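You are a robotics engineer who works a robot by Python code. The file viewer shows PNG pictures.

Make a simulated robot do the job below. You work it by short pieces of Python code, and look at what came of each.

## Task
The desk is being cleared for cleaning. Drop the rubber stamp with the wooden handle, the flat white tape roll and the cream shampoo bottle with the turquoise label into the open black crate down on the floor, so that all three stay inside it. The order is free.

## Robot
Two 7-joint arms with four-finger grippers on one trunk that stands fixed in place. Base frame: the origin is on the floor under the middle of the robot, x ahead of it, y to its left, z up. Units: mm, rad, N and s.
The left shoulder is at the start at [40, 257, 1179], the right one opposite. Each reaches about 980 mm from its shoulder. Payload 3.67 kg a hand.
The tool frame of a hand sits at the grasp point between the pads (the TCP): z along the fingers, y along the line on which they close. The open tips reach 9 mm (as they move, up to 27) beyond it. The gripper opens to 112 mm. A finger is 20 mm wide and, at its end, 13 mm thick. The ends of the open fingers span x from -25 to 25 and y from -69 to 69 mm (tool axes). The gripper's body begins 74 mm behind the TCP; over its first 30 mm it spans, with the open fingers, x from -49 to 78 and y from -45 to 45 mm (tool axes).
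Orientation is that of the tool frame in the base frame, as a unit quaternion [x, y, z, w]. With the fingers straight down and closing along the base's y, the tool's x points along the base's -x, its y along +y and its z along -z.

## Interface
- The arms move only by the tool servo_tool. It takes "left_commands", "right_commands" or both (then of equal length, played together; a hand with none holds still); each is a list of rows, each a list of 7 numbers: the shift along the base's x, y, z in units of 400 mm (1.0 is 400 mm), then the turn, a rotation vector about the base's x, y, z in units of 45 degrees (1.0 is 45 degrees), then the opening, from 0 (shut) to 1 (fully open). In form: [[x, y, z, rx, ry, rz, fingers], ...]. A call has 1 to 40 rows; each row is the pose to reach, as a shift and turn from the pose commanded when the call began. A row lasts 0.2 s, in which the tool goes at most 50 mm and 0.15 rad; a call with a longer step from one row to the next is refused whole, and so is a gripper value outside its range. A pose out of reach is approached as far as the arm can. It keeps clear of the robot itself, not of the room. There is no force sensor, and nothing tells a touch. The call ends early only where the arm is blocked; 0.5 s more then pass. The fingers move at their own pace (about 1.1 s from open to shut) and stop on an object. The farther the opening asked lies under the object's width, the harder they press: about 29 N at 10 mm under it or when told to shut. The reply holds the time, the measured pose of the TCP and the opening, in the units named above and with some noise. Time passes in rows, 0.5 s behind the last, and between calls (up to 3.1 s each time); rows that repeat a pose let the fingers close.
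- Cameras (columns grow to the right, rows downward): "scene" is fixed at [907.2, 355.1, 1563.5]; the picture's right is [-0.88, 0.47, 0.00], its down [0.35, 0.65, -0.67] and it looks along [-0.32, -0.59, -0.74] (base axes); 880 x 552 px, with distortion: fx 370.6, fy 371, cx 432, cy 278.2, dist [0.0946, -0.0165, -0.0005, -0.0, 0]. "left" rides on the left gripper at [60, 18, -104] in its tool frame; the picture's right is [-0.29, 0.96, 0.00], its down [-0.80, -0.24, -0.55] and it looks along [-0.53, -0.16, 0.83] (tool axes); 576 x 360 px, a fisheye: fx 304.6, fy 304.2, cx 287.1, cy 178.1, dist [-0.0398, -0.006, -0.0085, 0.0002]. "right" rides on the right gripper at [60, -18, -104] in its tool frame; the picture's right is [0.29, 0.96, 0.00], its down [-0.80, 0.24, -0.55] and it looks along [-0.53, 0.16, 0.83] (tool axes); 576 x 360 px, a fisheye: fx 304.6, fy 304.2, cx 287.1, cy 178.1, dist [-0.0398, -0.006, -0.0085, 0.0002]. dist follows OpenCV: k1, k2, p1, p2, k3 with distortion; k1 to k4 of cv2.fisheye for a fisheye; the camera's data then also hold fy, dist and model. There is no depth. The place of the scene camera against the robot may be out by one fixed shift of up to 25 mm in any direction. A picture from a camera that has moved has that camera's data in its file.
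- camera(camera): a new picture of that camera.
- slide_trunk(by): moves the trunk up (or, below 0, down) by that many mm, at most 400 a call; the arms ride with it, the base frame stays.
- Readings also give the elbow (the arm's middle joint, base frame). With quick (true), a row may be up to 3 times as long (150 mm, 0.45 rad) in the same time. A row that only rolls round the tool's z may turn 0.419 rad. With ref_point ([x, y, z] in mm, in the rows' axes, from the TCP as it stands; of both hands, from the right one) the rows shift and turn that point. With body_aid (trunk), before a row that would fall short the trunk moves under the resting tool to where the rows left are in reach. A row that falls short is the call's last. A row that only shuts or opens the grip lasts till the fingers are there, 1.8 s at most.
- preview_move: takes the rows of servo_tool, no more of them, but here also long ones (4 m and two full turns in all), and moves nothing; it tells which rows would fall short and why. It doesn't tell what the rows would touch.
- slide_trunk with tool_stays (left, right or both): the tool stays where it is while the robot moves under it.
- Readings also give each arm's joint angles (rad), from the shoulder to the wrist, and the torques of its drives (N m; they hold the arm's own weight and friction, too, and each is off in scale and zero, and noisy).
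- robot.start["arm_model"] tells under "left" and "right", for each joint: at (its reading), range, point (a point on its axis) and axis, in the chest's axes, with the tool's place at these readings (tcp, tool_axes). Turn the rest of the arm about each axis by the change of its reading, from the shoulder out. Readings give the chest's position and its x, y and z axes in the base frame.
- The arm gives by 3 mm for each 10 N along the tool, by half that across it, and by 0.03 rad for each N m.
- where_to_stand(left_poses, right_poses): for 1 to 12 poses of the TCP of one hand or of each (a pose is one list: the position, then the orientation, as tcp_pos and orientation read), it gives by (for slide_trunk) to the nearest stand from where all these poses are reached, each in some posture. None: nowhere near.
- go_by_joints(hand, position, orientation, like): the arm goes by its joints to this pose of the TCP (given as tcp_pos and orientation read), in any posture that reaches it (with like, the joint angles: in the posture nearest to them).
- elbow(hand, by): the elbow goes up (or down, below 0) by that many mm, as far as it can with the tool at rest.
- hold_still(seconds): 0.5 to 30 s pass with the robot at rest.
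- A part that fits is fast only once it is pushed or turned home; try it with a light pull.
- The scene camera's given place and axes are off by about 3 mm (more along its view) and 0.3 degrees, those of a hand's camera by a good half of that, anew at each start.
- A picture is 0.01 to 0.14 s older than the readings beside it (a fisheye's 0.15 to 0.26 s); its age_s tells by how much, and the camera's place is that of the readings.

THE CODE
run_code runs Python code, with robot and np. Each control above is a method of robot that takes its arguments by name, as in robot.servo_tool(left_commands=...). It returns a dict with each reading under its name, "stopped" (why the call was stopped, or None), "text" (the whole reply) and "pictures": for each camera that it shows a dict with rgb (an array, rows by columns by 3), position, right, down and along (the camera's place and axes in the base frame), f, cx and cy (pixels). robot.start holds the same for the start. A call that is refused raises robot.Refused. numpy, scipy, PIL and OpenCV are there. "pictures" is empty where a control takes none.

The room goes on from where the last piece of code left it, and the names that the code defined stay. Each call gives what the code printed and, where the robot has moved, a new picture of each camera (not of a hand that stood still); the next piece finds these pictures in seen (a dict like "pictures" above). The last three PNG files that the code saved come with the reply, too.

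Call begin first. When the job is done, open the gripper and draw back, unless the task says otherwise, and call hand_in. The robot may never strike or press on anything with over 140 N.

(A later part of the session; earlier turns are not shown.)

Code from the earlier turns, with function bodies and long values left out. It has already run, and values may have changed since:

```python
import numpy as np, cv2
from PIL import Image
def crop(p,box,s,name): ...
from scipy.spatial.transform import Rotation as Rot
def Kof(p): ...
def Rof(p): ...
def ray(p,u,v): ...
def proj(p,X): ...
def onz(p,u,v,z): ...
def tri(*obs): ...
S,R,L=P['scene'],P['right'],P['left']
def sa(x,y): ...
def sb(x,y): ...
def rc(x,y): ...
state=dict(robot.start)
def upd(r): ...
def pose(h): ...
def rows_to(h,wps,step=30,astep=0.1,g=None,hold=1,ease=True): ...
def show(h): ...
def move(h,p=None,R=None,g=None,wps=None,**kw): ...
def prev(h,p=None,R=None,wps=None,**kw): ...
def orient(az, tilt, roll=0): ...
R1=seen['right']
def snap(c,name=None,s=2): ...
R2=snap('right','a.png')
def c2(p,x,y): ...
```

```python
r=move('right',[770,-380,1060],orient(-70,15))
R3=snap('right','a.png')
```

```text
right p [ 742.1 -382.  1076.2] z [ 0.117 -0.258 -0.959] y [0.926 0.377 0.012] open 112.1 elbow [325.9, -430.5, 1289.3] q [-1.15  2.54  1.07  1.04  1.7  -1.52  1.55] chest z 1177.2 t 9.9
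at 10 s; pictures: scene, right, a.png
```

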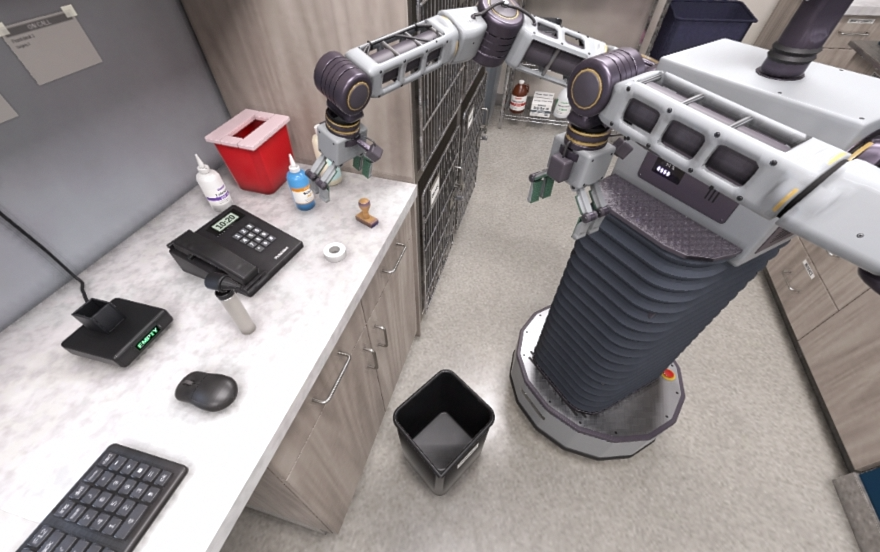

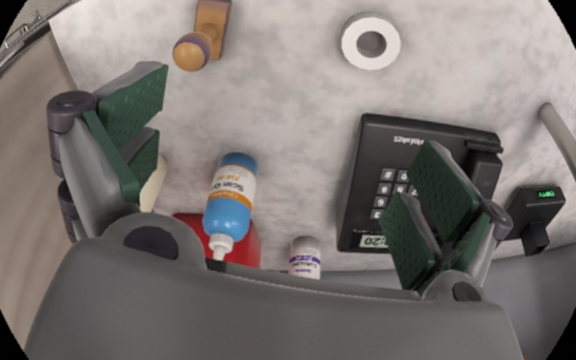

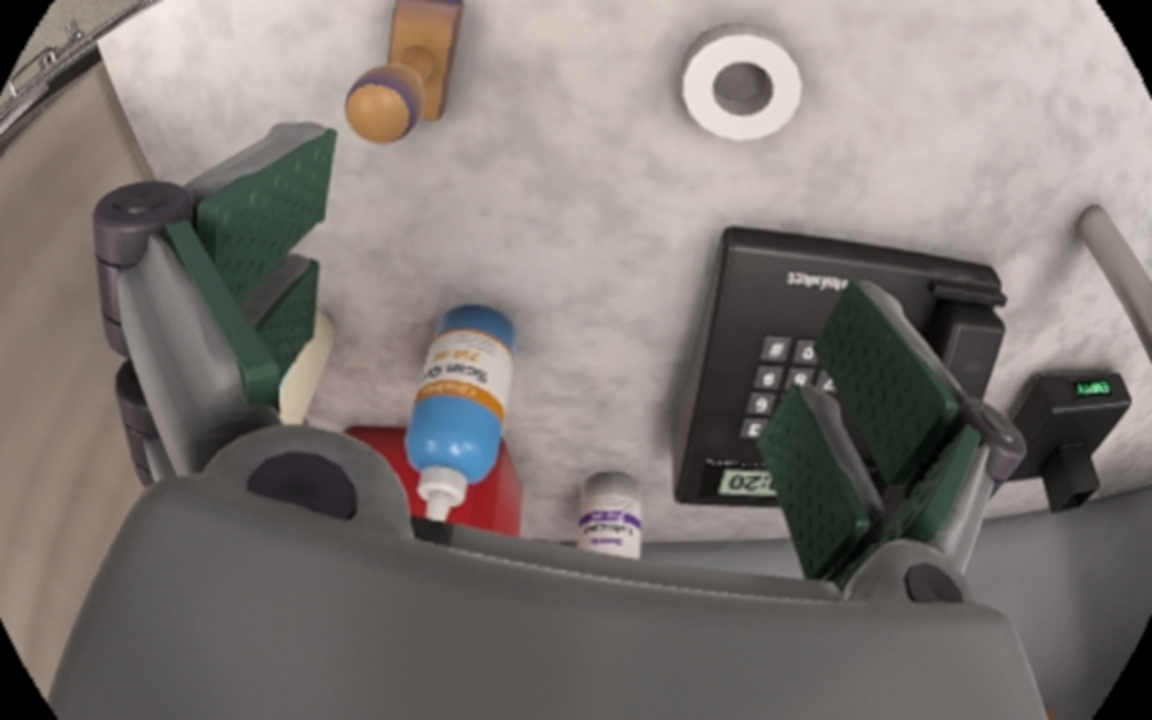

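```python
print(r['text'])
print('knob',tri(c2(R,546,448),(R1,201,198),c2(R2,640,113),c2(R3,383,104)))
print('tape',tri(c2(R,595,516),(R1,240,240),c2(R2,848,155),c2(R3,742,87)))
print('tape',tri(c2(R2,848,155),c2(R3,742,87)))
print('corner',tri(c2(R,497,163),c2(R3,97,42)))
print('bluecap',tri(c2(R2,562,383),c2(R3,442,487)))
print('phone',tri(c2(R2,799,232),c2(R3,728,229)))
AM=robot.start['arm_model']
def fk(h,q,chest=None):
    m=AM[h]; Rr=np.eye(3); t=np.zeros(3); pts=[]; axs=[]
    for i in range(7):
        p=np.array(m['point'][i]); a=np.array(m['axis'][i]); a=a/np.linalg.norm(a)
        pts.append(Rr@p+t); axs.append(Rr@a)
        Ri=Rot.from_rotvec(a*(q[i]-m['at'][i])).as_matrix()
        t=Rr@(p-Ri@p)+t; Rr=Rr@Ri
    c=np.array(state['chest position']) if chest is None else np.array([4.4,-2,chest]); A=np.array(state['chest axes']).T
    return A@(Rr@np.array(m['tcp'])+t)+c, A@Rr@np.array(m['tool_axes']).T, np.array(pts)@A.T+c, np.array(axs)@A.T
print(fk('right',state['right_joint angles'])[:3])
```

```text
clock: 9.9
left_tcp_pos: [428.6, -27.5, 1110.5]
left_orientation: [-0.001, 1.0, 0.001, -0.001]
left_opening: 112.2
left_joint angles: [1.885, 0.408, -1.497, 1.868, -1.239, 1.67, -1.655]
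left_joint torques: [30.19, -0.52, 10.14, -2.77, -0.03, 0.2, -0.03]
left_elbow: [357.5, 365.8, 1284.5]
right_tcp_pos: [742.1, -382.0, 1076.2]
right_orientation: [0.553, 0.821, -0.075, 0.122]
right_opening: 112.1
right_joint angles: [-1.147, 2.541, 1.073, 1.045, 1.703, -1.52, 1.55]
right_joint torques: [23.86, 4.96, 7.08, -2.61, -0.44, -0.1, -0.08]
right_elbow: [325.9, -430.5, 1289.3]
right hand out of reach, approached as far as the arm can: row 8 (row 8: joint 1, 2 at its end (1 is at the shoulder); short by 19.0 mm and 0.035 rad)
right joints allow a turn about the tool's z of: [1.396, -4.538]
trunk travel left (down, up): [-300.0, 214.0]
chest position: [5.6, 0.1, 1177.2]
chest axes: [[1.0, 0.0, -0.0048], [0.0, 1.0, 0.0011], [0.0048, -0.0011, 1.0]]
knob (array([ 683.4, -440.8,  947.5]), [0.7, 0.3, 1.1, 0.3])
tape (array([ 806.1, -357. ,  898.9]), [1.2, 0.9, 0.9, 0.7])
tape (array([ 805.6, -356.7,  900.2]), [0.7, 0.7])
corner (array([ 479.1, -537.1,  886.8]), [0.0, 0.0])
bluecap (array([ 810.3, -592. , 1007.5]), [0.6, 0.6])
phone (array([ 866.4, -421.4,  892.3]), [0.2, 0.2])
(array([ 738.304, -377.391, 1078.491]), array([[-0.357,  0.927,  0.118],
       [ 0.889,  0.376, -0.261],
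       [-0.286,  0.012, -0.958]]), array([[  41.307, -178.702, 1178.232],
       [  41.265, -254.202, 1178.285],
       [ 120.662, -313.681, 1214.067],
       [ 326.739, -429.129, 1289.822],
       [ 457.195, -412.811, 1299.106],
       [ 712.294, -319.546, 1290.725],
       [ 718.719, -333.868, 1238.011]]))
at 10 s; pictures: none, as the robot has not moved
```

```python
_move=move
def move(h,*a,**k):
    r=_move(h,*a,**k)
    for l in r['text'].split('\n'):
        if 'reach' in l or 'block' in l or 'short' in l or 'back' in l: print('!!',l)
    return r
prev('left',[430,300,1120],orient(-50,0))
prev('right',wps=[([600,-350,1180],orient(-40,10)),([420,-250,1180],orient(0,0))])
from scipy.optimize import least_squares
def ik(h,p,Rr,q0,chest=None,w=0.5):
    rg=np.array(AM[h]['range']); q0=np.clip(np.array(q0,float),rg[:,0]+.03,rg[:,1]-.03)
    def f(q):
        t,M,pts,_=fk(h,q,chest)
        return np.r_[t-p,300*(Rot.from_matrix(M)*Rr.inv()).as_rotvec(),w*(q-q0)]
    s=least_squares(f,q0,bounds=(rg[:,0]+.02,rg[:,1]-.02))
    return s.x,np.linalg.norm(s.fun[:6])
qa,e=ik('right',np.array([420,-250,1180]),orient(0,0),[0,2.1,0.36,2,2.2,-1.7,.5]);print(qa,e,fk('right',qa)[2][3])
for q0 in ([1.6,0.8,-1.5,2,1.5,-1.7,1.],[2.0,0.8,-1.8,2,1.5,-1.7,1.]):
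    qb,e=ik('right',np.array([420,-250,1180]),orient(0,0),q0);print(qb,e,fk('right',qb)[2][3])
    print(np.array([np.r_[fk('right',qa+(qb-qa)*t)[0],fk('right',qa+(qb-qa)*t)[2][3]] for t in np.linspace(0,1,9)]).round(0))
```

```text
17 left hand would fall short: row 16, 17 (row 16: joint 6, 7 at its end (1 is at the shoulder); short by 9.0 mm and 0.035 rad; another posture of the arm reaches the last pose; with body_aid the robot looks for a place from which the rows are in reach)
21 every row is in reach
[-0.153  2.32   0.547  2.074  2.364 -1.459  0.731] 0.0005363379996859534 [ 107.316 -499.763 1422.94 ]
[ 1.828  1.103 -1.264  2.074  1.955 -1.97   1.068] 0.0005810984203380977 [ 218.752 -553.931 1234.989]
[[ 420. -250. 1180.  107. -500. 1423.]
 [ 410. -324. 1201.   53. -539. 1387.]
 [ 395. -373. 1200.   20. -570. 1334.]
 [ 387. -394. 1187.   14. -592. 1277.]
 [ 390. -388. 1170.   33. -604. 1227.]
 [ 399. -362. 1160.   73. -605. 1192.]
 [ 409. -325. 1159.  125. -597. 1181.]
 [ 417. -284. 1166.  177. -580. 1196.]
 [ 420. -250. 1180.  219. -554. 1235.]]
[ 2.145  1.122 -1.615  2.074  2.028 -1.855  1.014] 0.000557359277015277 [ 194.793 -556.683 1275.688]
[[ 420. -250. 1180.  107. -500. 1423.]
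 [ 410. -330. 1202.   45. -539. 1386.]
 [ 395. -380. 1201.    8. -570. 1331.]
 [ 388. -397. 1185.    3. -592. 1272.]
 [ 393. -384. 1168.   26. -604. 1222.]
 [ 404. -350. 1160.   70. -606. 1193.]
 [ 413. -308. 1160.  122. -597. 1194.]
 [ 418. -271. 1167.  168. -581. 1223.]
 [ 420. -250. 1180.  195. -557. 1276.]]
at 10 s; pictures: scene
```

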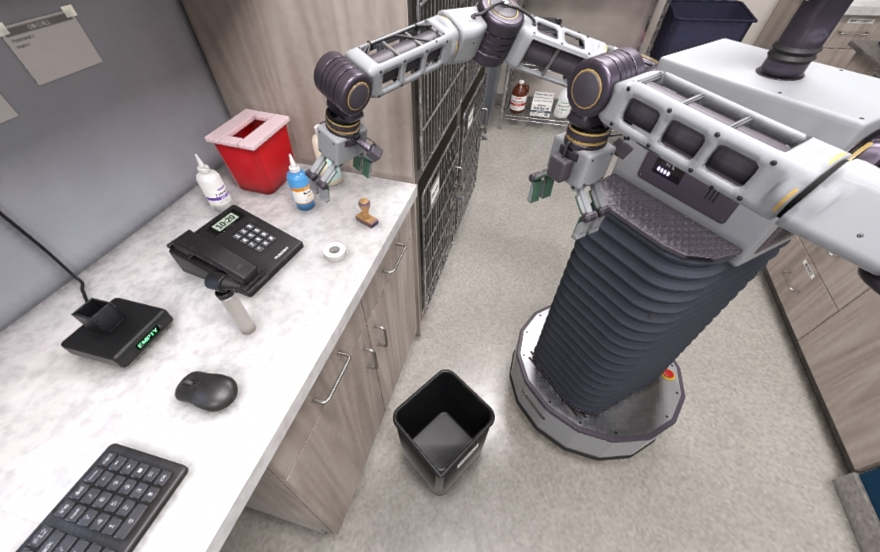

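```python
r=move('left',[460,330,1120],orient(-20,12))
r=move('right',wps=[([600,-350,1180],orient(-40,10)),([440,-180,1180],orient(0,15))])
qa=np.array(state['right_joint angles'])
qb,e=ik('right',np.array([440,-180,1180]),orient(0,15),[2.0,0.8,-1.6,2,1.9,-1.7,1.]);print(qb,e,fk('right',qb)[2][3])
print(np.array([np.r_[fk('right',qa+(qb-qa)*t)[0],fk('right',qa+(qb-qa)*t)[2][3]] for t in np.linspace(0,1,9)]).round(0))
```

```text
left p [ 458.4  330.2 1120. ] z [ 0.197 -0.073 -0.978] y [ 0.343  0.939 -0.001] open 112.2 elbow [125.9, 597.3, 1206.9] q [ 1.82  1.4  -1.4   2.17 -1.39  1.69 -2.7 ] chest z 1180.8 t 14.6
right p [ 441.7 -185.3 1178.4] z [ 0.258 -0.002 -0.966] y [-0.002  1.    -0.002] open 112.1 elbow [188.9, -533.4, 1335.4] q [-0.71  2.15  1.25  2.18  1.94 -1.55  1.13] chest z 1178.8 t 20.0
[ 2.1    1.005 -1.542  2.166  1.835 -1.697  1.181] 0.0004020486224014933 [ 224.876 -533.594 1290.68 ]
[[ 437. -184. 1181.  189. -532. 1340.]
 [ 442. -277. 1201.  118. -562. 1335.]
 [ 433. -343. 1204.   67. -586. 1299.]
 [ 427. -371. 1191.   49. -601. 1247.]
 [ 431. -359. 1176.   65. -606. 1200.]
 [ 441. -314. 1169.  108. -601. 1174.]
 [ 446. -256. 1171.  161. -586. 1182.]
 [ 443. -205. 1176.  206. -563. 1223.]
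 [ 440. -180. 1180.  225. -534. 1291.]]
at 20 s; pictures: scene, right, left
```

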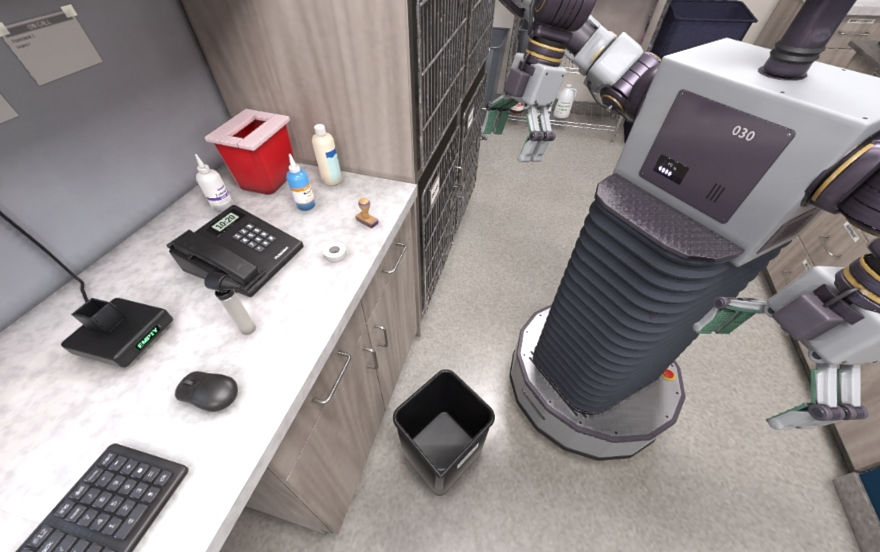

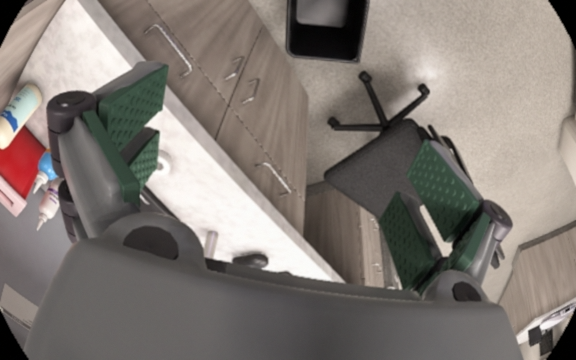

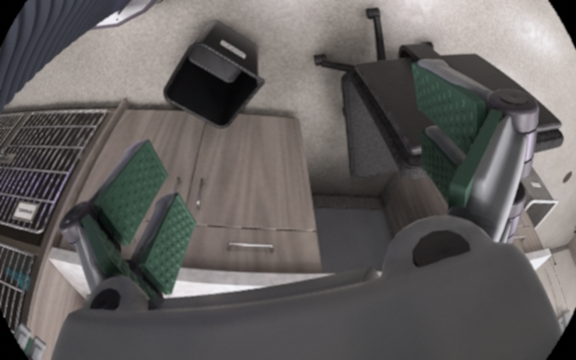

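```python
R4=seen['right'];L4=seen['left']
try:
    r=upd(robot.go_by_joints(hand='right',position=[440,-180,1180],orientation=[float(x) for x in orient(0,15).as_quat()],like=[float(x) for x in qb]))
    print(r['text'])
except robot.Refused as e: print('ref',e)
show('right')
```

```text
clock: 30.3
left_tcp_pos: [457.9, 331.3, 1120.8]
left_orientation: [0.173, 0.979, -0.019, 0.104]
left_opening: 112.2
left_joint angles: [1.855, 1.403, -1.44, 2.164, -1.388, 1.686, -2.704]
left_joint torques: [20.51, -6.07, 9.83, -2.47, 0.03, 0.04, 0.09]
left_elbow: [121.5, 595.9, 1208.3]
right_tcp_pos: [440.3, -180.6, 1180.4]
right_orientation: [0.002, 0.992, 0.002, 0.13]
right_opening: 112.1
right_joint angles: [2.042, 1.005, -1.471, 2.176, 1.824, -1.728, 1.201]
right_joint torques: [14.27, -3.34, 7.59, -3.37, -0.28, -0.02, -0.1]
right_elbow: [230.4, -537.1, 1284.5]
trunk travel left (down, up): [-300.0, 214.0]
chest position: [2.9, 0.2, 1181.1]
chest axes: [[1.0, 0.0, -0.0036], [0.0, 1.0, -0.0006], [0.0036, 0.0006, 1.0]]
right p [ 440.3 -180.6 1180.4] z [ 0.258  0.003 -0.966] y [0.003 1.    0.004] open 112.1 elbow [230.4, -537.1, 1284.5] q [ 2.04  1.   -1.47  2.18  1.82 -1.73  1.2 ] chest z 1181.1 t 30.3
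at 30 s; pictures: scene, right
```

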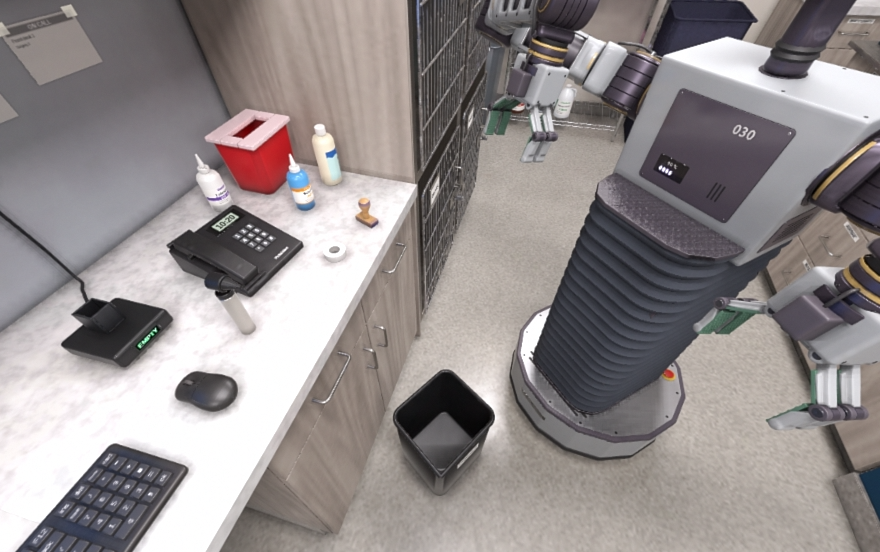

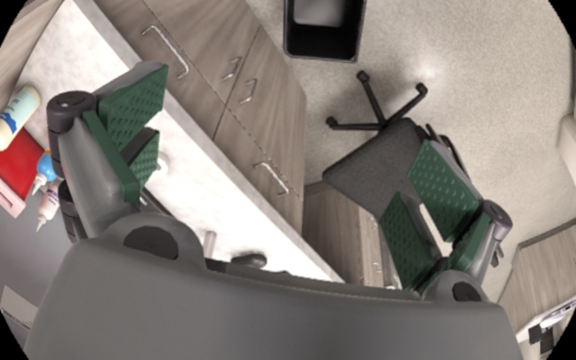

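```python
def mosaic(items,name):
    ims=[]
    for p,box,s in items:
        im=Image.fromarray(p['rgb']).crop(box); ims.append(im.resize((int(im.width*s),int(im.height*s)),Image.BICUBIC))
    W=sum(i.width for i in ims);H=max(i.height for i in ims); o=Image.new('RGB',(W,H));x=0
    for i in ims: o.paste(i,(x,0)); x+=i.width
    o.save(name)
mosaic([(R,(320,50,440,170),6),(R1,(295,35,415,155),6)],'a.png')
mosaic([(L,(235,25,355,145),6),(L4,(155,15,275,135),6)],'b.png')
```

```text
at 30 s; pictures: a.png, b.png
```

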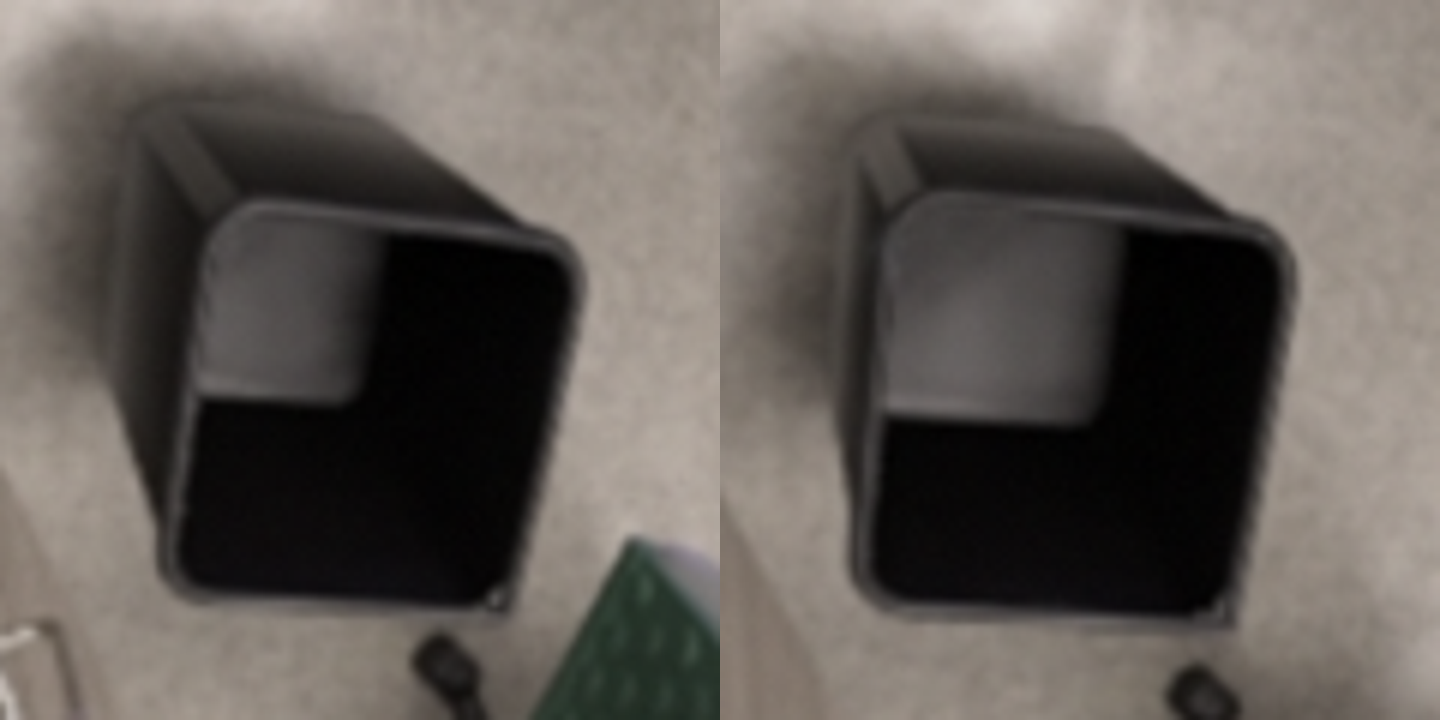

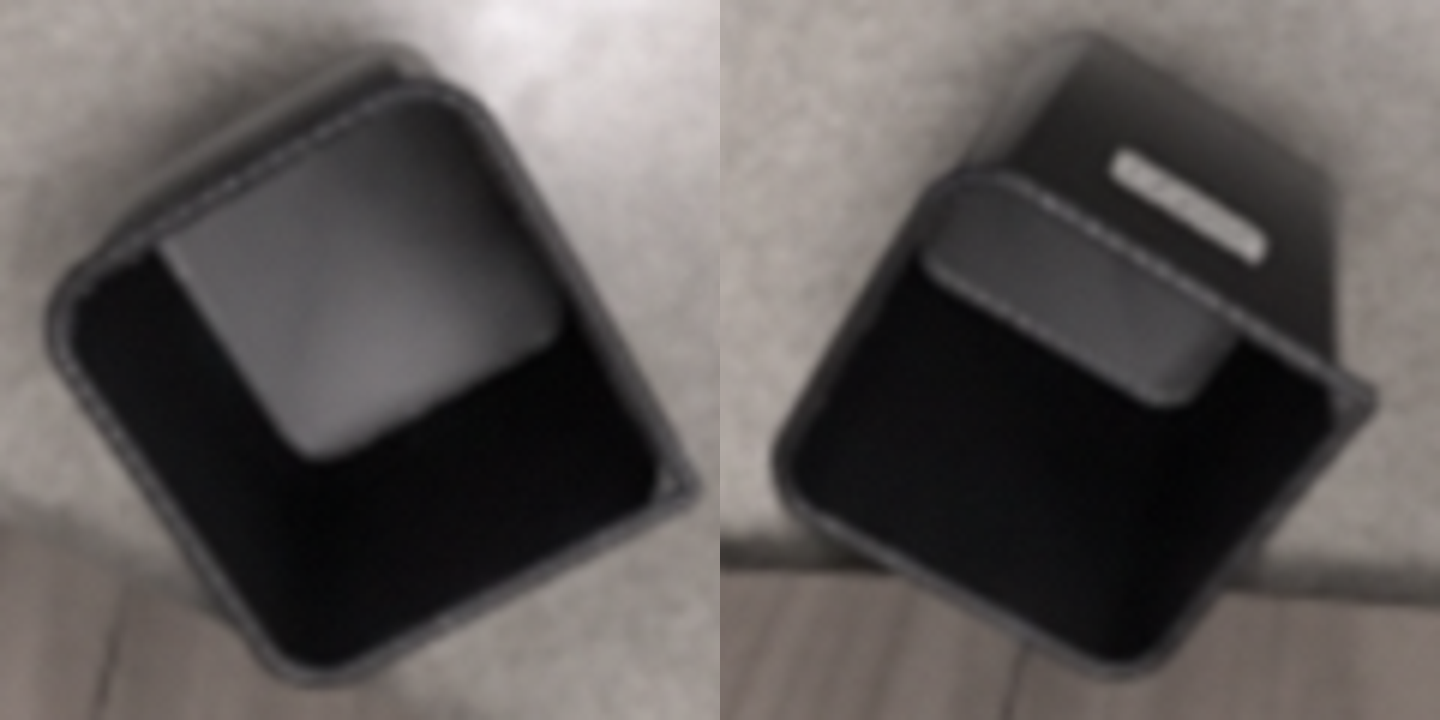

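```python
def m(p,x0,y0,s,off=0): return lambda x,y:(p,x0+(x-off)/s-.5,y0+y/s-.5)
a,b,c,d=m(R,320,50,6),m(R1,295,35,6,720),m(L,235,25,6),m(L4,155,15,6,720)
print(tri(a(505,612),b(1228,624),c(697,492),d(1377,400)))
print(tri(a(178,587),b(872,598),c(315,678),d(1125,672)))
print(tri(a(226,212),b(905,208),c(55,315),d(780,478)))
print(tri(a(568,246),b(1280,237),c(447,88),d(972,172)))
for pts in ([(110,380),(380,120),(130,115)],):
    for q in pts: print(onz(*a(*q),0))
zd=884
for n,o in dict(c=c2(R3,97,42),w=c2(R3,155,182),w2=c2(R2,320,20),w3=c2(R2,366,245),e=c2(R2,852,3),e2=c2(R2,1150,176),e3=c2(R,743,570),e4=(R1,333,280),c2=(R1,171,56)).items(): print(n,onz(*o,zd).round(0))
for n,o in dict(s1=(R2,280+270/6-.5,72/6-.5),s2=(R2,280+385/6-.5,143/6-.5),s3=(R2,280+118/6-.5,283/6-.5)).items(): print(n,onz(*o,zd+16).round(0))
print([onz(*c2(R3,*q),900).round(0) for q in [(683,87),(801,87),(742,35),(742,139)]])
o,d1=ray(*c2(R3,346,104));o,d2=ray(*c2(R3,421,104));print('knob dia',np.linalg.norm(d1-d2)*np.linalg.norm(o-[683,-441,947]))
```

```text
(array([738.7,  89.5, 311.4]), [3.5, 2.7, 2.9, 4.8])
(array([ 785.9, -137.6,  319.9]), [1.1, 1.7, 4.5, 2.5])
(array([ 550.7, -200.6,  313.2]), [2.6, 0.1, 1.4, 1.6])
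(array([493.9,  16.6, 308.7]), [4.7, 3.4, 5.2, 5.3])
[ 769.27  -139.487    0.   ]
[496.997 -16.11    0.   ]
[ 562.369 -199.928    0.   ]
c [ 477. -539.  884.]
w [ 557. -624.  884.]
w2 [ 525. -585.  884.]
w3 [ 690. -750.  884.]
e [ 711. -308.  884.]
e2 [945. -80. 884.]
e3 [ 875. -137.  884.]
e4 [ 896. -118.  884.]
c2 [ 486. -539.  884.]
s1 [ 660. -419.  900.]
s2 [ 685. -409.  900.]
s3 [ 684. -474.  900.]
[array([ 786., -375.,  900.]), array([ 825., -335.,  900.]), array([ 787., -338.,  900.]), array([ 826., -375.,  900.])]
knob dia 30.648238888522343
at 30 s; pictures: none, as the robot has not moved
```

```python
C0=np.array([477.,-539]); U=np.array([.709,-.705]); V=np.array([.705,.709])
def uv(p): p=np.atleast_2d(p); return np.c_[(p[:,:2]-C0)@U,(p[:,:2]-C0)@V,p[:,2]]
def dwall(p):
    q=uv(p); du=np.maximum(-15-q[:,0],0); dv=np.maximum(q[:,1],0)
    return np.where((du==0)&(dv==0),np.maximum(q[:,1],-15-q[:,0]),np.hypot(du,dv))
def clear(q,chest=None):
    t,M,pts,ax=fk('right',q,chest); T=np.linspace(0,1,15)[:,None]
    seg=lambda a,b:a+(b-a)*T
    return dict(upper=dwall(seg(pts[1],pts[3])).min().round(),fore=dwall(seg(pts[3],pts[5])).min().round(),wrist=dwall(pts[5]).min().round(),hand=dwall(seg(pts[5],t)).min().round())
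r=upd(robot.elbow(hand='right',by=80)); show('right')
prev('right',wps=[([640,-380,1100],orient(-20,10)),([683,-441,1020],orient(-20,10)),([683,-441,945],orient(-20,10))])
r=move('right',[640,-380,1100],orient(-20,10),g=0.7)
print(clear(state['right_joint angles']))
```

```text
right p [ 439.8 -180.1 1180.8] z [ 0.258  0.006 -0.966] y [0.001 1.    0.006] open 112.1 elbow [175.1, -525.1, 1358.3] q [ 2.56  0.96 -2.01  2.17  2.   -1.49  1.11] chest z 1177.9 t 32.2
26 every row is in reach
right p [ 641.5 -381.  1099.5] z [ 0.163 -0.061 -0.985] y [ 0.339  0.941 -0.002] open 77.8 elbow [229.9, -527.1, 1305.0] q [ 2.23  0.94 -2.13  1.53  1.8  -1.46  0.83] chest z 1178.3 t 35.7
{'upper': np.float64(171.0), 'fore': np.float64(100.0), 'wrist': np.float64(212.0), 'hand': np.float64(212.0)}
at 36 s; pictures: scene, right
```

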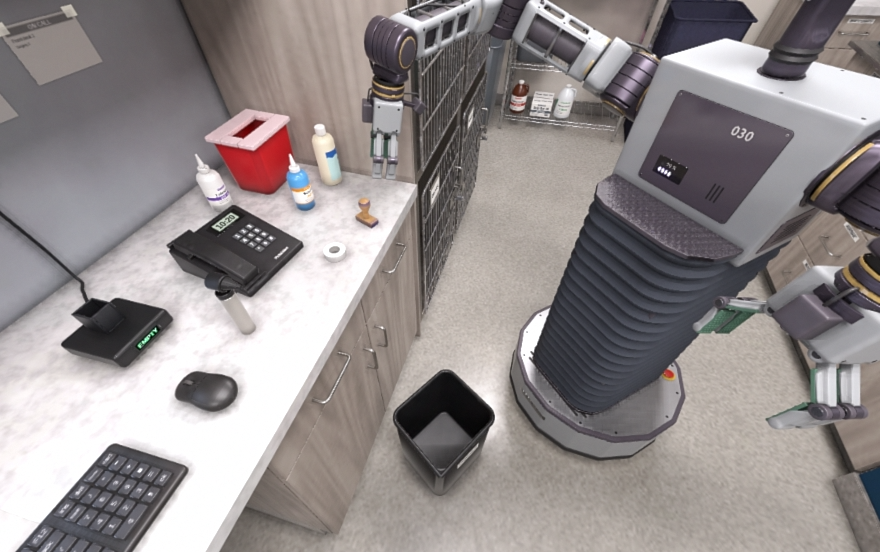

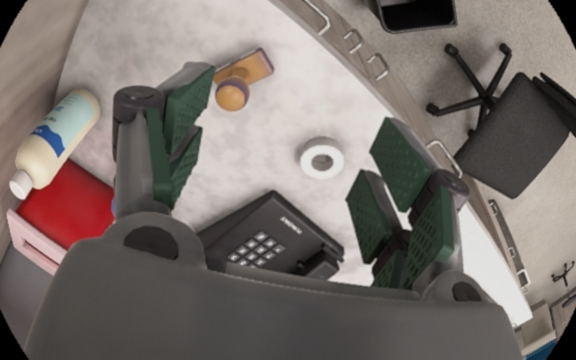

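```python
R5=seen['right']
print('knob',tri(c2(R2,640,113),c2(R3,383,104),(R5,231.5,94.5)))
print('tape',tri(c2(R2,848,155),c2(R3,742,87),(R5,321.5,161)))
r=upd(robot.elbow(hand='right',by=70)); show('right');print(clear(state['right_joint angles']))
q,e=ik('right',np.array([683,-441,945]),orient(-20,10),state['right_joint angles']);print(q,e,clear(q))
mosaic([(R2,(155,90,245,220),6),(R5,(0,80,110,210),6)],'a.png')
mosaic([(R4,(0,70,70,160),8),(L,(25,260,95,350),8)],'b.png')
```

```text
knob (array([ 683.4, -439.4,  950.6]), [0.4, 0.5, 0.8])
tape (array([ 805.2, -356.5,  901.1]), [0.8, 0.6, 0.2])
right p [ 641.3 -378.7 1101. ] z [ 0.16  -0.066 -0.985] y [ 0.337  0.942 -0.008] open 77.8 elbow [223.1, -486.9, 1373.2] q [ 2.49  0.77 -2.56  1.53  2.07 -1.26  0.76] chest z 1179.9 t 37.0
{'upper': np.float64(204.0), 'fore': np.float64(117.0), 'wrist': np.float64(213.0), 'hand': np.float64(213.0)}
[ 2.138  0.784 -2.546  1.33   2.014 -1.036  0.635] 0.0005651184321301527 {'upper': np.float64(163.0), 'fore': np.float64(70.0), 'wrist': np.float64(199.0), 'hand': np.float64(199.0)}
at 37 s; pictures: scene, a.png, b.png
```

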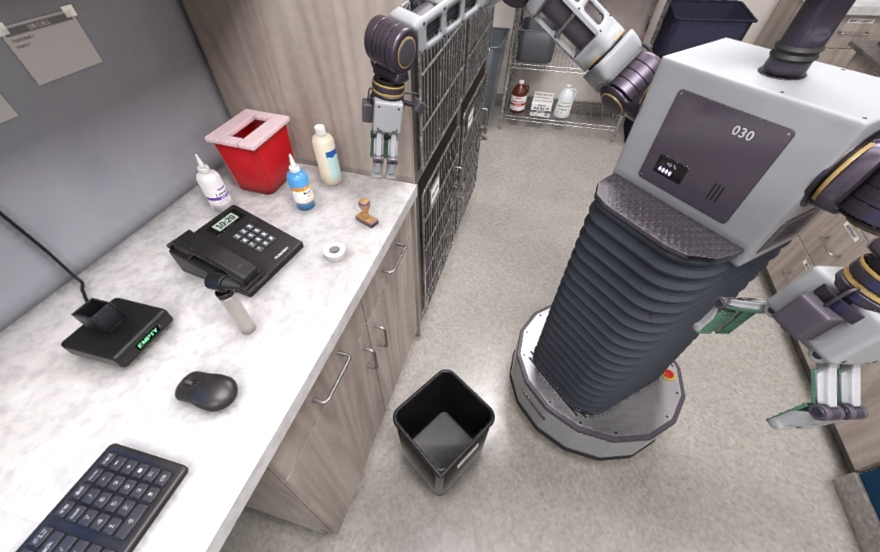

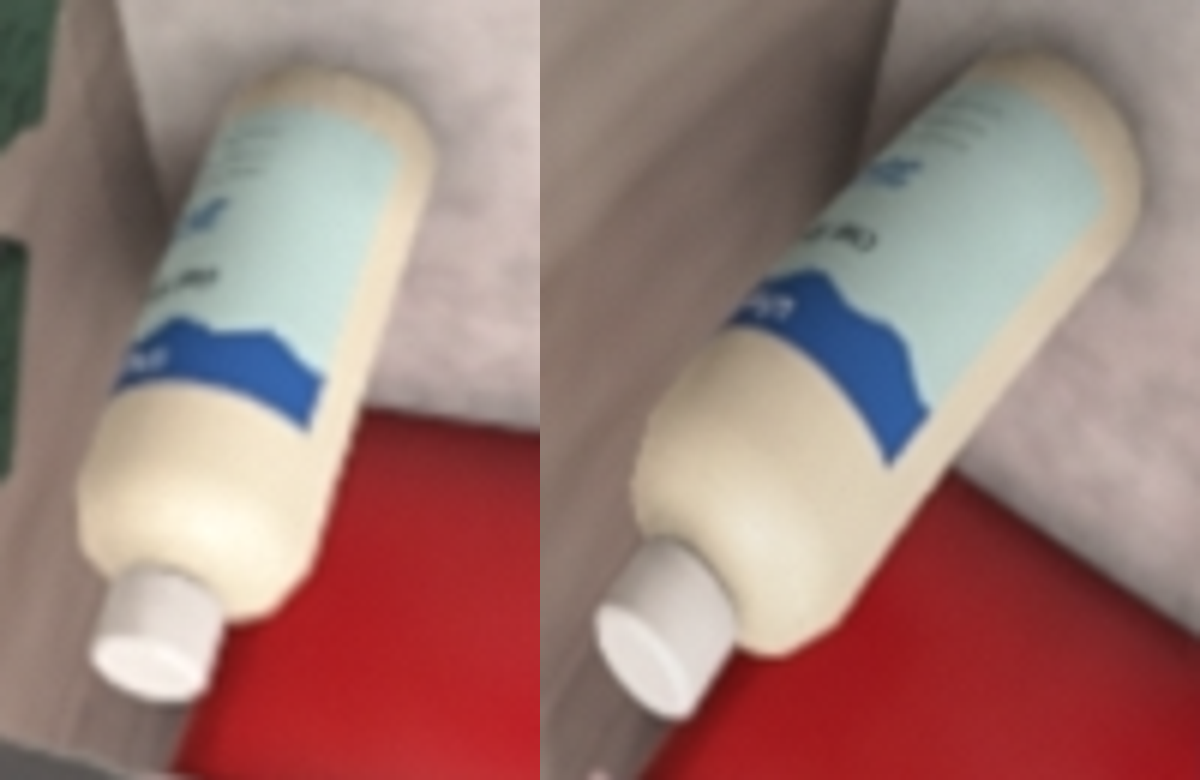

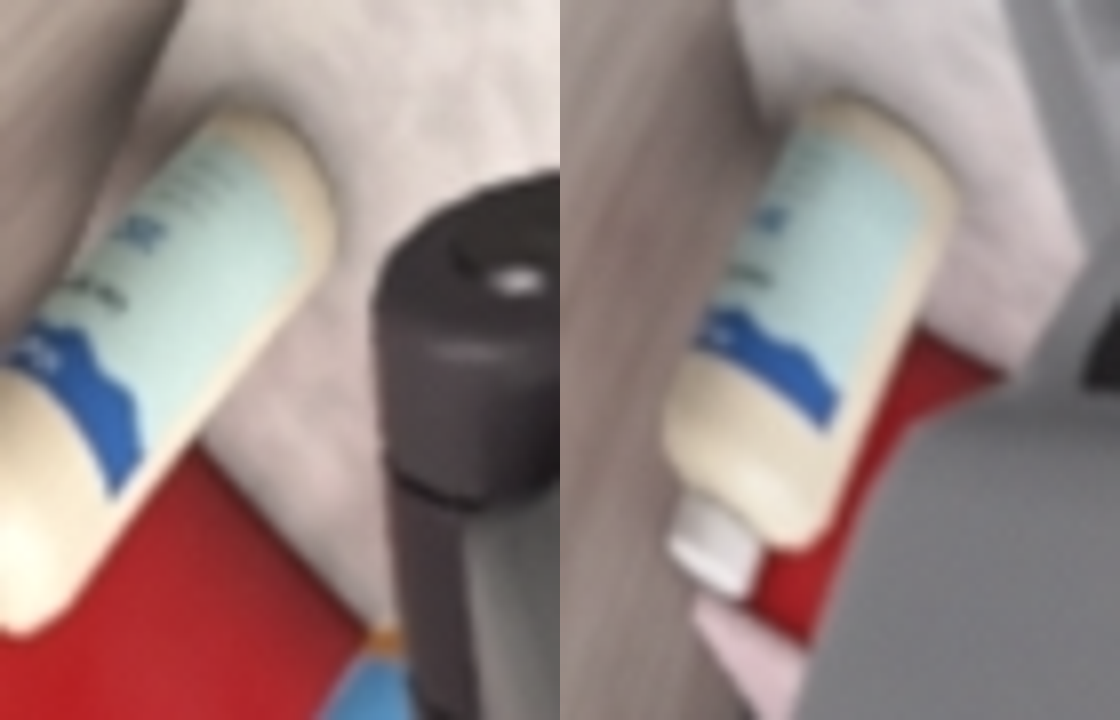

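```python
a,b,c,d=m(R2,155,90,6),m(R5,0,80,6,540),m(R4,0,70,8),m(L,25,260,8,560)
X,e=tri(a(150,668),b(643,665),d(705,572));print('cap top',X,e,uv(X))
X,e=tri(a(150,668),b(643,665));print('cap top',X,e,uv(X))
X,e=tri(a(308,432),b(889,467),c(115,497),d(826,432));print('label',X,e,uv(X))
def width(o1,o2,X):
    o,d1=ray(*o1);o,d2=ray(*o2);return np.linalg.norm(d1-d2)*np.linalg.norm(o-X)
print(width(a(92,650),a(212,688),[698,-667,1062]),width(a(83,480),a(325,545),[698,-667,1010]),width(b(640,430),b(840,615),[698,-667,1010]))
print([uv(onz(*o,884)).round() for o in (a(120,10),a(175,220),b(893,10),b(868,150),c(180,10),c(85,240),d(740,15),d(762,115))])
print([uv(onz(*o,884)).round() for o in (a(365,408),a(535,432),b(955,470),b(1195,630))])
print(uv(np.array([[810,-592,1007],[683,-440,950],[805,-356,900]])))
for ch in (1179,1280,1380):
  for az,tl in [(-20,10),(-66,10),(-66,20),(-90,15)]:
    q,e=ik('right',np.array([683,-441,945]),orient(az,tl),state['right_joint angles'],chest=ch);print(ch,az,tl,q.round(2),round(e,1),{k:int(v) for k,v in clear(q,ch).items()})
```

```text
cap top [ 699.4 -668.6 1061.7] [0.3, 1.1, 1.3] [[ 249.05    64.906 1061.7  ]]
cap top [ 695.4 -658.4 1066. ] [0.5, 0.5] [[ 239.023   69.317 1066.   ]]
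label [ 711.4 -651.8  995.4] [0.4, 1.3, 0.9, 1.1] [[245.714  85.277 995.4  ]]
28.696228205768243 60.45436844709353 59.0524496299621
[array([[222.,  -1., 884.]]), array([[311.,   1., 884.]]), array([[257.,  -1., 884.]]), array([[304.,   2., 884.]]), array([[250.,  -3., 884.]]), array([[375.,  -1., 884.]]), array([[239.,  -2., 884.]]), array([[302.,  -4., 884.]])]
[array([[399.,  54., 884.]]), array([[398., 114., 884.]]), array([[399.,  58., 884.]]), array([[397., 150., 884.]])]
[[ 273.462  197.188 1007.   ]
 [  76.259  215.421  950.   ]
 [ 103.537  360.987  900.   ]]
1179 -20 10 [ 2.14  0.78 -2.55  1.33  2.01 -1.04  0.64] 0.0 {'upper': 162, 'fore': 69, 'wrist': 199, 'hand': 199}
1179 -66 10 [ 2.1   0.7  -2.55  1.26  2.   -1.15  1.46] 0.0 {'upper': 164, 'fore': 88, 'wrist': 229, 'hand': 215}
1179 -66 20 [ 2.12  0.69 -2.55  1.37  1.77 -1.13  1.65] 0.0 {'upper': 166, 'fore': 104, 'wrist': 242, 'hand': 215}
1179 -90 15 [ 2.07  0.62 -2.55  1.21  1.97 -1.24  1.91] 0.0 {'upper': 166, 'fore': 106, 'wrist': 255, 'hand': 215}
1280 -20 10 [ 1.95  0.75 -2.55  1.28  1.99 -0.88  0.66] 0.0 {'upper': 150, 'fore': 72, 'wrist': 199, 'hand': 199}
1280 -66 10 [ 1.92  0.66 -2.55  1.21  1.98 -1.    1.49] 0.0 {'upper': 153, 'fore': 91, 'wrist': 229, 'hand': 215}
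1280 -66 20 [ 1.94  0.66 -2.55  1.31  1.71 -0.99  1.71] 0.0 {'upper': 155, 'fore': 106, 'wrist': 242, 'hand': 215}
1280 -90 15 [ 1.89  0.59 -2.55  1.14  1.94 -1.1   1.94] 0.0 {'upper': 157, 'fore': 110, 'wrist': 255, 'hand': 215}
1380 -20 10 [ 1.74  0.67 -2.55  1.14  2.04 -0.74  0.62] 0.0 {'upper': 147, 'fore': 82, 'wrist': 199, 'hand': 199}
1380 -66 10 [ 1.71  0.59 -2.55  1.06  2.01 -0.87  1.47] 0.0 {'upper': 152, 'fore': 103, 'wrist': 229, 'hand': 215}
1380 -66 20 [ 1.73  0.58 -2.55  1.16  1.71 -0.86  1.74] 0.0 {'upper': 153, 'fore': 117, 'wrist': 242, 'hand': 215}
1380 -90 15 [ 1.67  0.52 -2.55  0.99  1.97 -0.98  1.92] 0.0 {'upper': 159, 'fore': 124, 'wrist': 255, 'hand': 215}
at 37 s; pictures: none, as the robot has not moved
```

```python
def clear(q,chest=None):
    t,M,pts,ax=fk('right',q,chest); T=np.linspace(0,1,25)[:,None]
    seg=lambda a,b:a+(b-a)*T
    return dict(upper=int(dwall(seg(pts[1],pts[3])).min()),fore=int(min(dwall(seg(pts[3],pts[4])).min(),dwall(seg(pts[4],pts[5])).min())),wrist=int(dwall(pts[5]).min()),elbow=pts[3].round().tolist())
def ik3(p,Rr,q3,chest,q0=(1.2,.3,0,1,0,-1.4,0)):
    rg=np.array(AM['right']['range']); best=None
    for q5 in (0,1,-1):
      for q7 in (-1.5,0,1.5):
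        qq=np.array(q0,float);qq[2]=q3;qq[4]=q5;qq[6]=q7
        def f(q):
            t,M,pts,_=fk('right',q,chest)
            return np.r_[t-p,300*(Rot.from_matrix(M)*Rr.inv()).as_rotvec(),20*(q[2]-q3)]
        s=least_squares(f,qq,bounds=(rg[:,0]+.02,rg[:,1]-.02),max_nfev=60)
        e=np.linalg.norm(s.fun)
        if s.x[5]<0 and (best is None or e<best[1]-.1): best=(s.x,e)
        if best and best[1]<.1: return best
    return best
for nm,p,Rr in [('stamp',[683,-440,945],orient(-66,15)),('tape',[805,-356,910],orient(-25,10)),('bottle',[699,-668,1000],orient(-85,50)),('bottle2',[699,-668,1000],orient(-90,65))]:
  for ch in (1179,1300):
    for q3 in (-.6,0,.5):
        z=ik3(np.array(p),Rr,q3,ch)
        if z: print(nm,ch,q3,z[0].round(2),round(z[1],1),clear(z[0],ch))
for z in (330,280,230):
  for q3 in (-1.5,-.6,0):
    s=ik3(np.array([635,-62,z]),orient(15,10),q3,879); print(z,q3,s[0].round(2),round(s[1],1),clear(s[0],879))
```

```text
stamp 1179 -0.6 [ 0.96  0.7  -0.6   1.32  0.68 -1.87  1.35] 0.0 {'upper': 170, 'fore': 81, 'wrist': 236, 'elbow': [285.0, -468.0, 1041.0]}
stamp 1179 0 [ 0.81  0.19  0.1   1.32 -0.17 -1.99  0.87] 2.2 {'upper': 253, 'fore': 170, 'wrist': 236, 'elbow': [313.0, -327.0, 968.0]}
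stamp 1179 0.5 [ 0.91 -0.13  0.5   1.32 -0.7  -1.86  0.58] 0.0 {'upper': 330, 'fore': 217, 'wrist': 236, 'elbow': [335.0, -225.0, 989.0]}
stamp 1300 -0.6 [ 0.8   0.65 -0.6   1.24  0.61 -1.67  1.35] 0.0 {'upper': 192, 'fore': 92, 'wrist': 236, 'elbow': [267.0, -455.0, 1118.0]}
stamp 1300 0 [ 0.66  0.26  0.    1.24 -0.02 -1.78  1.  ] 0.0 {'upper': 263, 'fore': 157, 'wrist': 236, 'elbow': [275.0, -347.0, 1054.0]}
stamp 1300 0.5 [ 0.76 -0.12  0.5   1.24 -0.6  -1.67  0.67] 0.0 {'upper': 339, 'fore': 210, 'wrist': 236, 'elbow': [302.0, -232.0, 1067.0]}
tape 1179 -0.6 [ 1.24  0.3  -0.6   0.6   0.59 -1.57  0.49] 0.0 {'upper': 208, 'fore': 175, 'wrist': 347, 'elbow': [371.0, -343.0, 1094.0]}
tape 1179 0 [ 1.18  0.12  0.    0.6  -0.01 -1.61  0.33] 0.0 {'upper': 247, 'fore': 218, 'wrist': 347, 'elbow': [375.0, -298.0, 1077.0]}
tape 1179 0.5 [ 1.22 -0.04  0.5   0.6  -0.52 -1.58  0.19] 0.0 {'upper': 283, 'fore': 256, 'wrist': 347, 'elbow': [380.0, -258.0, 1086.0]}
tape 1300 -0.6 [ 1.26  0.16 -0.6   0.17  0.56 -1.24  0.39] 1.0 {'upper': 248, 'fore': 209, 'wrist': 347, 'elbow': [381.0, -295.0, 1220.0]}
tape 1300 0 [ 1.25  0.11  0.    0.17 -0.02 -1.25  0.34] 1.0 {'upper': 248, 'fore': 221, 'wrist': 347, 'elbow': [381.0, -295.0, 1220.0]}
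tape 1300 0.5 [ 1.26  0.07  0.5   0.17 -0.51 -1.24  0.3 ] 1.0 {'upper': 248, 'fore': 230, 'wrist': 347, 'elbow': [381.0, -295.0, 1220.0]}
bottle 1179 -0.6 [ 1.04  0.72 -0.6   1.01  0.03 -1.66  1.33] 0.0 {'upper': 161, 'fore': 28, 'wrist': 174, 'elbow': [292.0, -475.0, 1065.0]}
bottle 1179 0 [ 0.93  0.42  0.    1.01 -0.54 -1.59  1.06] 0.0 {'upper': 196, 'fore': 80, 'wrist': 174, 'elbow': [317.0, -401.0, 1016.0]}
bottle 1179 0.5 [ 1.01  0.13  0.5   1.01 -1.07 -1.4   0.87] 0.0 {'upper': 242, 'fore': 135, 'wrist': 174, 'elbow': [349.0, -317.0, 1021.0]}
bottle 1300 -0.6 [ 0.92  0.66 -0.6   0.89 -0.01 -1.5   1.46] 0.0 {'upper': 178, 'fore': 38, 'wrist': 174, 'elbow': [286.0, -458.0, 1147.0]}
bottle 1300 0 [ 0.82  0.4   0.    0.89 -0.55 -1.43  1.22] 0.0 {'upper': 214, 'fore': 82, 'wrist': 174, 'elbow': [300.0, -392.0, 1105.0]}
bottle 1300 0.5 [ 0.89  0.14  0.5   0.89 -1.04 -1.27  1.06] 0.0 {'upper': 249, 'fore': 127, 'wrist': 174, 'elbow': [326.0, -322.0, 1106.0]}
bottle2 1179 -0.6 [ 1.    0.64 -0.6   0.95 -0.29 -1.66  1.42] 0.0 {'upper': 170, 'fore': 55, 'wrist': 207, 'elbow': [301.0, -452.0, 1046.0]}
bottle2 1179 0 [ 0.9   0.35  0.    0.95 -0.86 -1.52  1.2 ] 0.0 {'upper': 210, 'fore': 108, 'wrist': 207, 'elbow': [319.0, -378.0, 1002.0]}
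bottle2 1179 0.5 [ 0.97  0.08  0.5   0.95 -1.38 -1.29  1.09] 0.0 {'upper': 258, 'fore': 160, 'wrist': 207, 'elbow': [345.0, -300.0, 1008.0]}
bottle2 1300 -0.6 [ 0.92  0.55 -0.6   0.75 -0.34 -1.5   1.59] 0.0 {'upper': 189, 'fore': 73, 'wrist': 207, 'elbow': [303.0, -424.0, 1136.0]}
bottle2 1300 0 [ 0.85  0.32  0.    0.75 -0.9  -1.38  1.42] 0.0 {'upper': 223, 'fore': 113, 'wrist': 207, 'elbow': [311.0, -368.0, 1105.0]}
bottle2 1300 0.5 [ 0.9   0.11  0.5   0.75 -1.4  -1.21  1.34] 0.0 {'upper': 255, 'fore': 151, 'wrist': 207, 'elbow': [330.0, -313.0, 1108.0]}
330 -1.5 [ 0.99  0.31 -1.5   1.1   1.01 -1.09  0.63] 0.0 {'upper': 238, 'fore': 238, 'wrist': 475, 'elbow': [330.0, -332.0, 694.0]}
330 -0.6 [ 0.54  0.04 -0.6   1.1   0.29 -1.37  0.25] 0.0 {'upper': 352, 'fore': 340, 'wrist': 474, 'elbow': [244.0, -255.0, 592.0]}
330 0 [ 0.42 -0.34 -0.    1.1  -0.28 -1.37 -0.11] 0.0 {'upper': 466, 'fore': 431, 'wrist': 474, 'elbow': [205.0, -141.0, 591.0]}
280 -1.5 [ 0.94  0.23 -1.5   0.93  1.   -1.    0.57] 0.0 {'upper': 266, 'fore': 266, 'wrist': 474, 'elbow': [323.0, -304.0, 675.0]}
280 -0.6 [ 0.55  0.   -0.6   0.93  0.27 -1.23  0.22] 0.0 {'upper': 362, 'fore': 350, 'wrist': 474, 'elbow': [247.0, -240.0, 595.0]}
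280 0 [ 0.46 -0.31 -0.    0.93 -0.26 -1.23 -0.08] 0.0 {'upper': 452, 'fore': 424, 'wrist': 474, 'elbow': [217.0, -151.0, 594.0]}
230 -1.5 [ 0.89  0.11 -1.5   0.68  1.02 -0.89  0.47] 0.0 {'upper': 306, 'fore': 304, 'wrist': 474, 'elbow': [315.0, -262.0, 659.0]}
230 -0.6 [ 0.6  -0.06 -0.6   0.68  0.27 -1.07  0.19] 0.0 {'upper': 371, 'fore': 361, 'wrist': 474, 'elbow': [261.0, -219.0, 608.0]}
230 0 [ 0.54 -0.28 -0.    0.68 -0.24 -1.07 -0.04] 0.0 {'upper': 430, 'fore': 415, 'wrist': 474, 'elbow': [240.0, -161.0, 606.0]}
at 37 s; pictures: none, as the robot has not moved
```

```python
r=move('right',[720,-200,1060],orient(-10,25))
r=upd(robot.slide_trunk(by=100,tool_stays='right')); show('right'); print(r['stopped'],clear(state['right_joint angles']))
r=upd(robot.elbow(hand='right',by=-400)); show('right');print(r['text']);print(clear(state['right_joint angles']))
```

```text
right p [ 718.4 -200.9 1058.5] z [ 0.419 -0.074 -0.905] y [0.175 0.984 0.   ] open 77.8 elbow [309.1, -433.7, 1318.5] q [ 2.1   0.61 -2.11  1.52  1.63 -1.15  1.04] chest z 1177.0 t 39.6
right p [ 720.  -199.5 1058.4] z [ 0.419 -0.074 -0.905] y [0.175 0.984 0.   ] open 77.8 elbow [327.3, -430.3, 1384.2] q [ 1.98  0.59 -2.18  1.54  1.51 -1.    1.15] chest z 1278.2 t 41.8
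None {'upper': 167, 'fore': 156, 'wrist': 379, 'elbow': [330.0, -428.0, 1384.0]}
right p [ 719.1 -199.4 1058. ] z [ 0.419 -0.07  -0.905] y [0.171 0.985 0.003] open 77.8 elbow [300.1, -289.3, 1044.6] q [ 0.75  0.12 -0.28  1.54  0.14 -1.83  0.43] chest z 1277.3 t 46.1
clock: 46.1
left_tcp_pos: [457.6, 331.9, 1220.6]
left_orientation: [0.173, 0.979, -0.02, 0.103]
left_opening: 112.2
left_joint angles: [1.822, 1.401, -1.4, 2.166, -1.388, 1.695, -2.7]
left_joint torques: [20.61, -5.94, 10.08, -2.26, -0.02, 0.07, 0.03]
left_elbow: [126.0, 597.9, 1306.6]
right_tcp_pos: [719.1, -199.4, 1058.0]
right_orientation: [0.084, 0.972, -0.017, 0.217]
right_opening: 77.8
right_joint angles: [0.75, 0.122, -0.283, 1.539, 0.136, -1.827, 0.428]
right_joint torques: [22.38, 0.8, 0.71, 9.11, -0.19, 0.73, -0.03]
right_elbow: [300.1, -289.3, 1044.6]
right hand out of reach, approached as far as the arm can: row 1
trunk travel left (down, up): [-400.0, 114.0]
chest position: [5.6, 2.2, 1277.3]
chest axes: [[1.0, -0.0001, -0.0044], [0.0001, 1.0, -0.0016], [0.0044, 0.0016, 1.0]]
{'upper': 291, 'fore': 275, 'wrist': 380, 'elbow': [302.0, -287.0, 1044.0]}
at 46 s; pictures: scene, right, left
```

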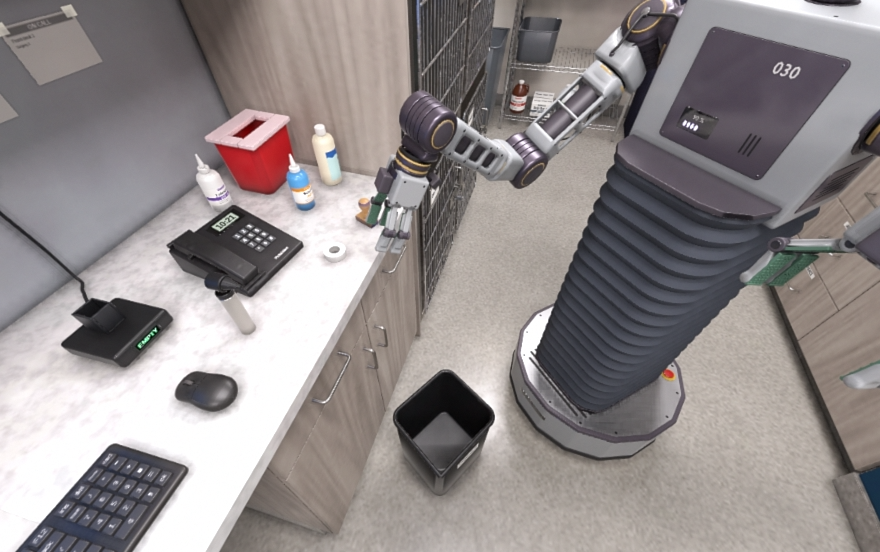

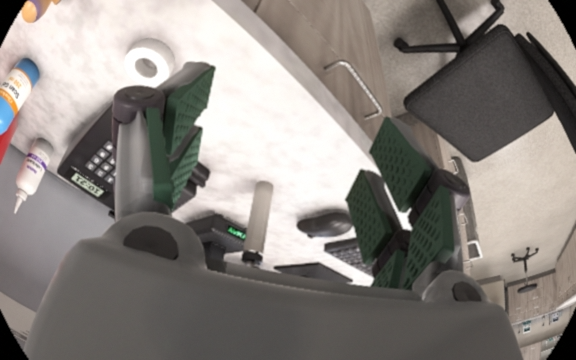

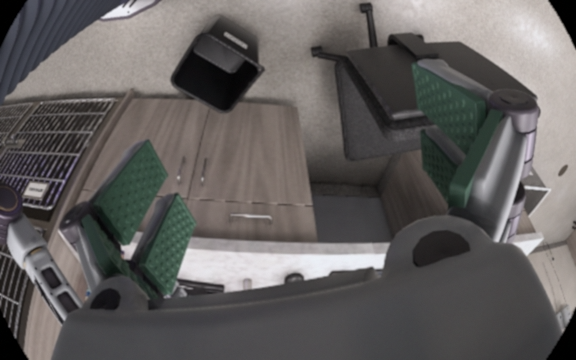

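```python
Rs=orient(-66,15); zs=Rs.as_matrix()[:,2]; knob=np.array([683.4,-440,949])
r=move('right',[700,-320,1030],orient(-50,18)); print(clear(state['right_joint angles']))
q,e=ik('right',knob,Rs,state['right_joint angles']);print(q,e,clear(q))
prev('right',wps=[(knob-70*zs,Rs),(knob,Rs)])
```

```text
right p [ 699.7 -322.  1031.3] z [ 0.193 -0.235 -0.953] y [ 0.77   0.638 -0.001] open 77.8 elbow [301.0, -305.6, 1047.8] q [ 0.76  0.14 -0.12  1.42 -0.06 -1.97  0.86] chest z 1278.0 t 48.7
{'upper': 279, 'fore': 237, 'wrist': 320, 'elbow': [304.0, -300.0, 1049.0]}
[ 0.688  0.241  0.038  1.269 -0.055 -1.828  0.962] 0.0002555309040659712 {'upper': 263, 'fore': 161, 'wrist': 236, 'elbow': [283.0, -339.0, 1037.0]}
11 every row is in reach
at 49 s; pictures: scene, right
```

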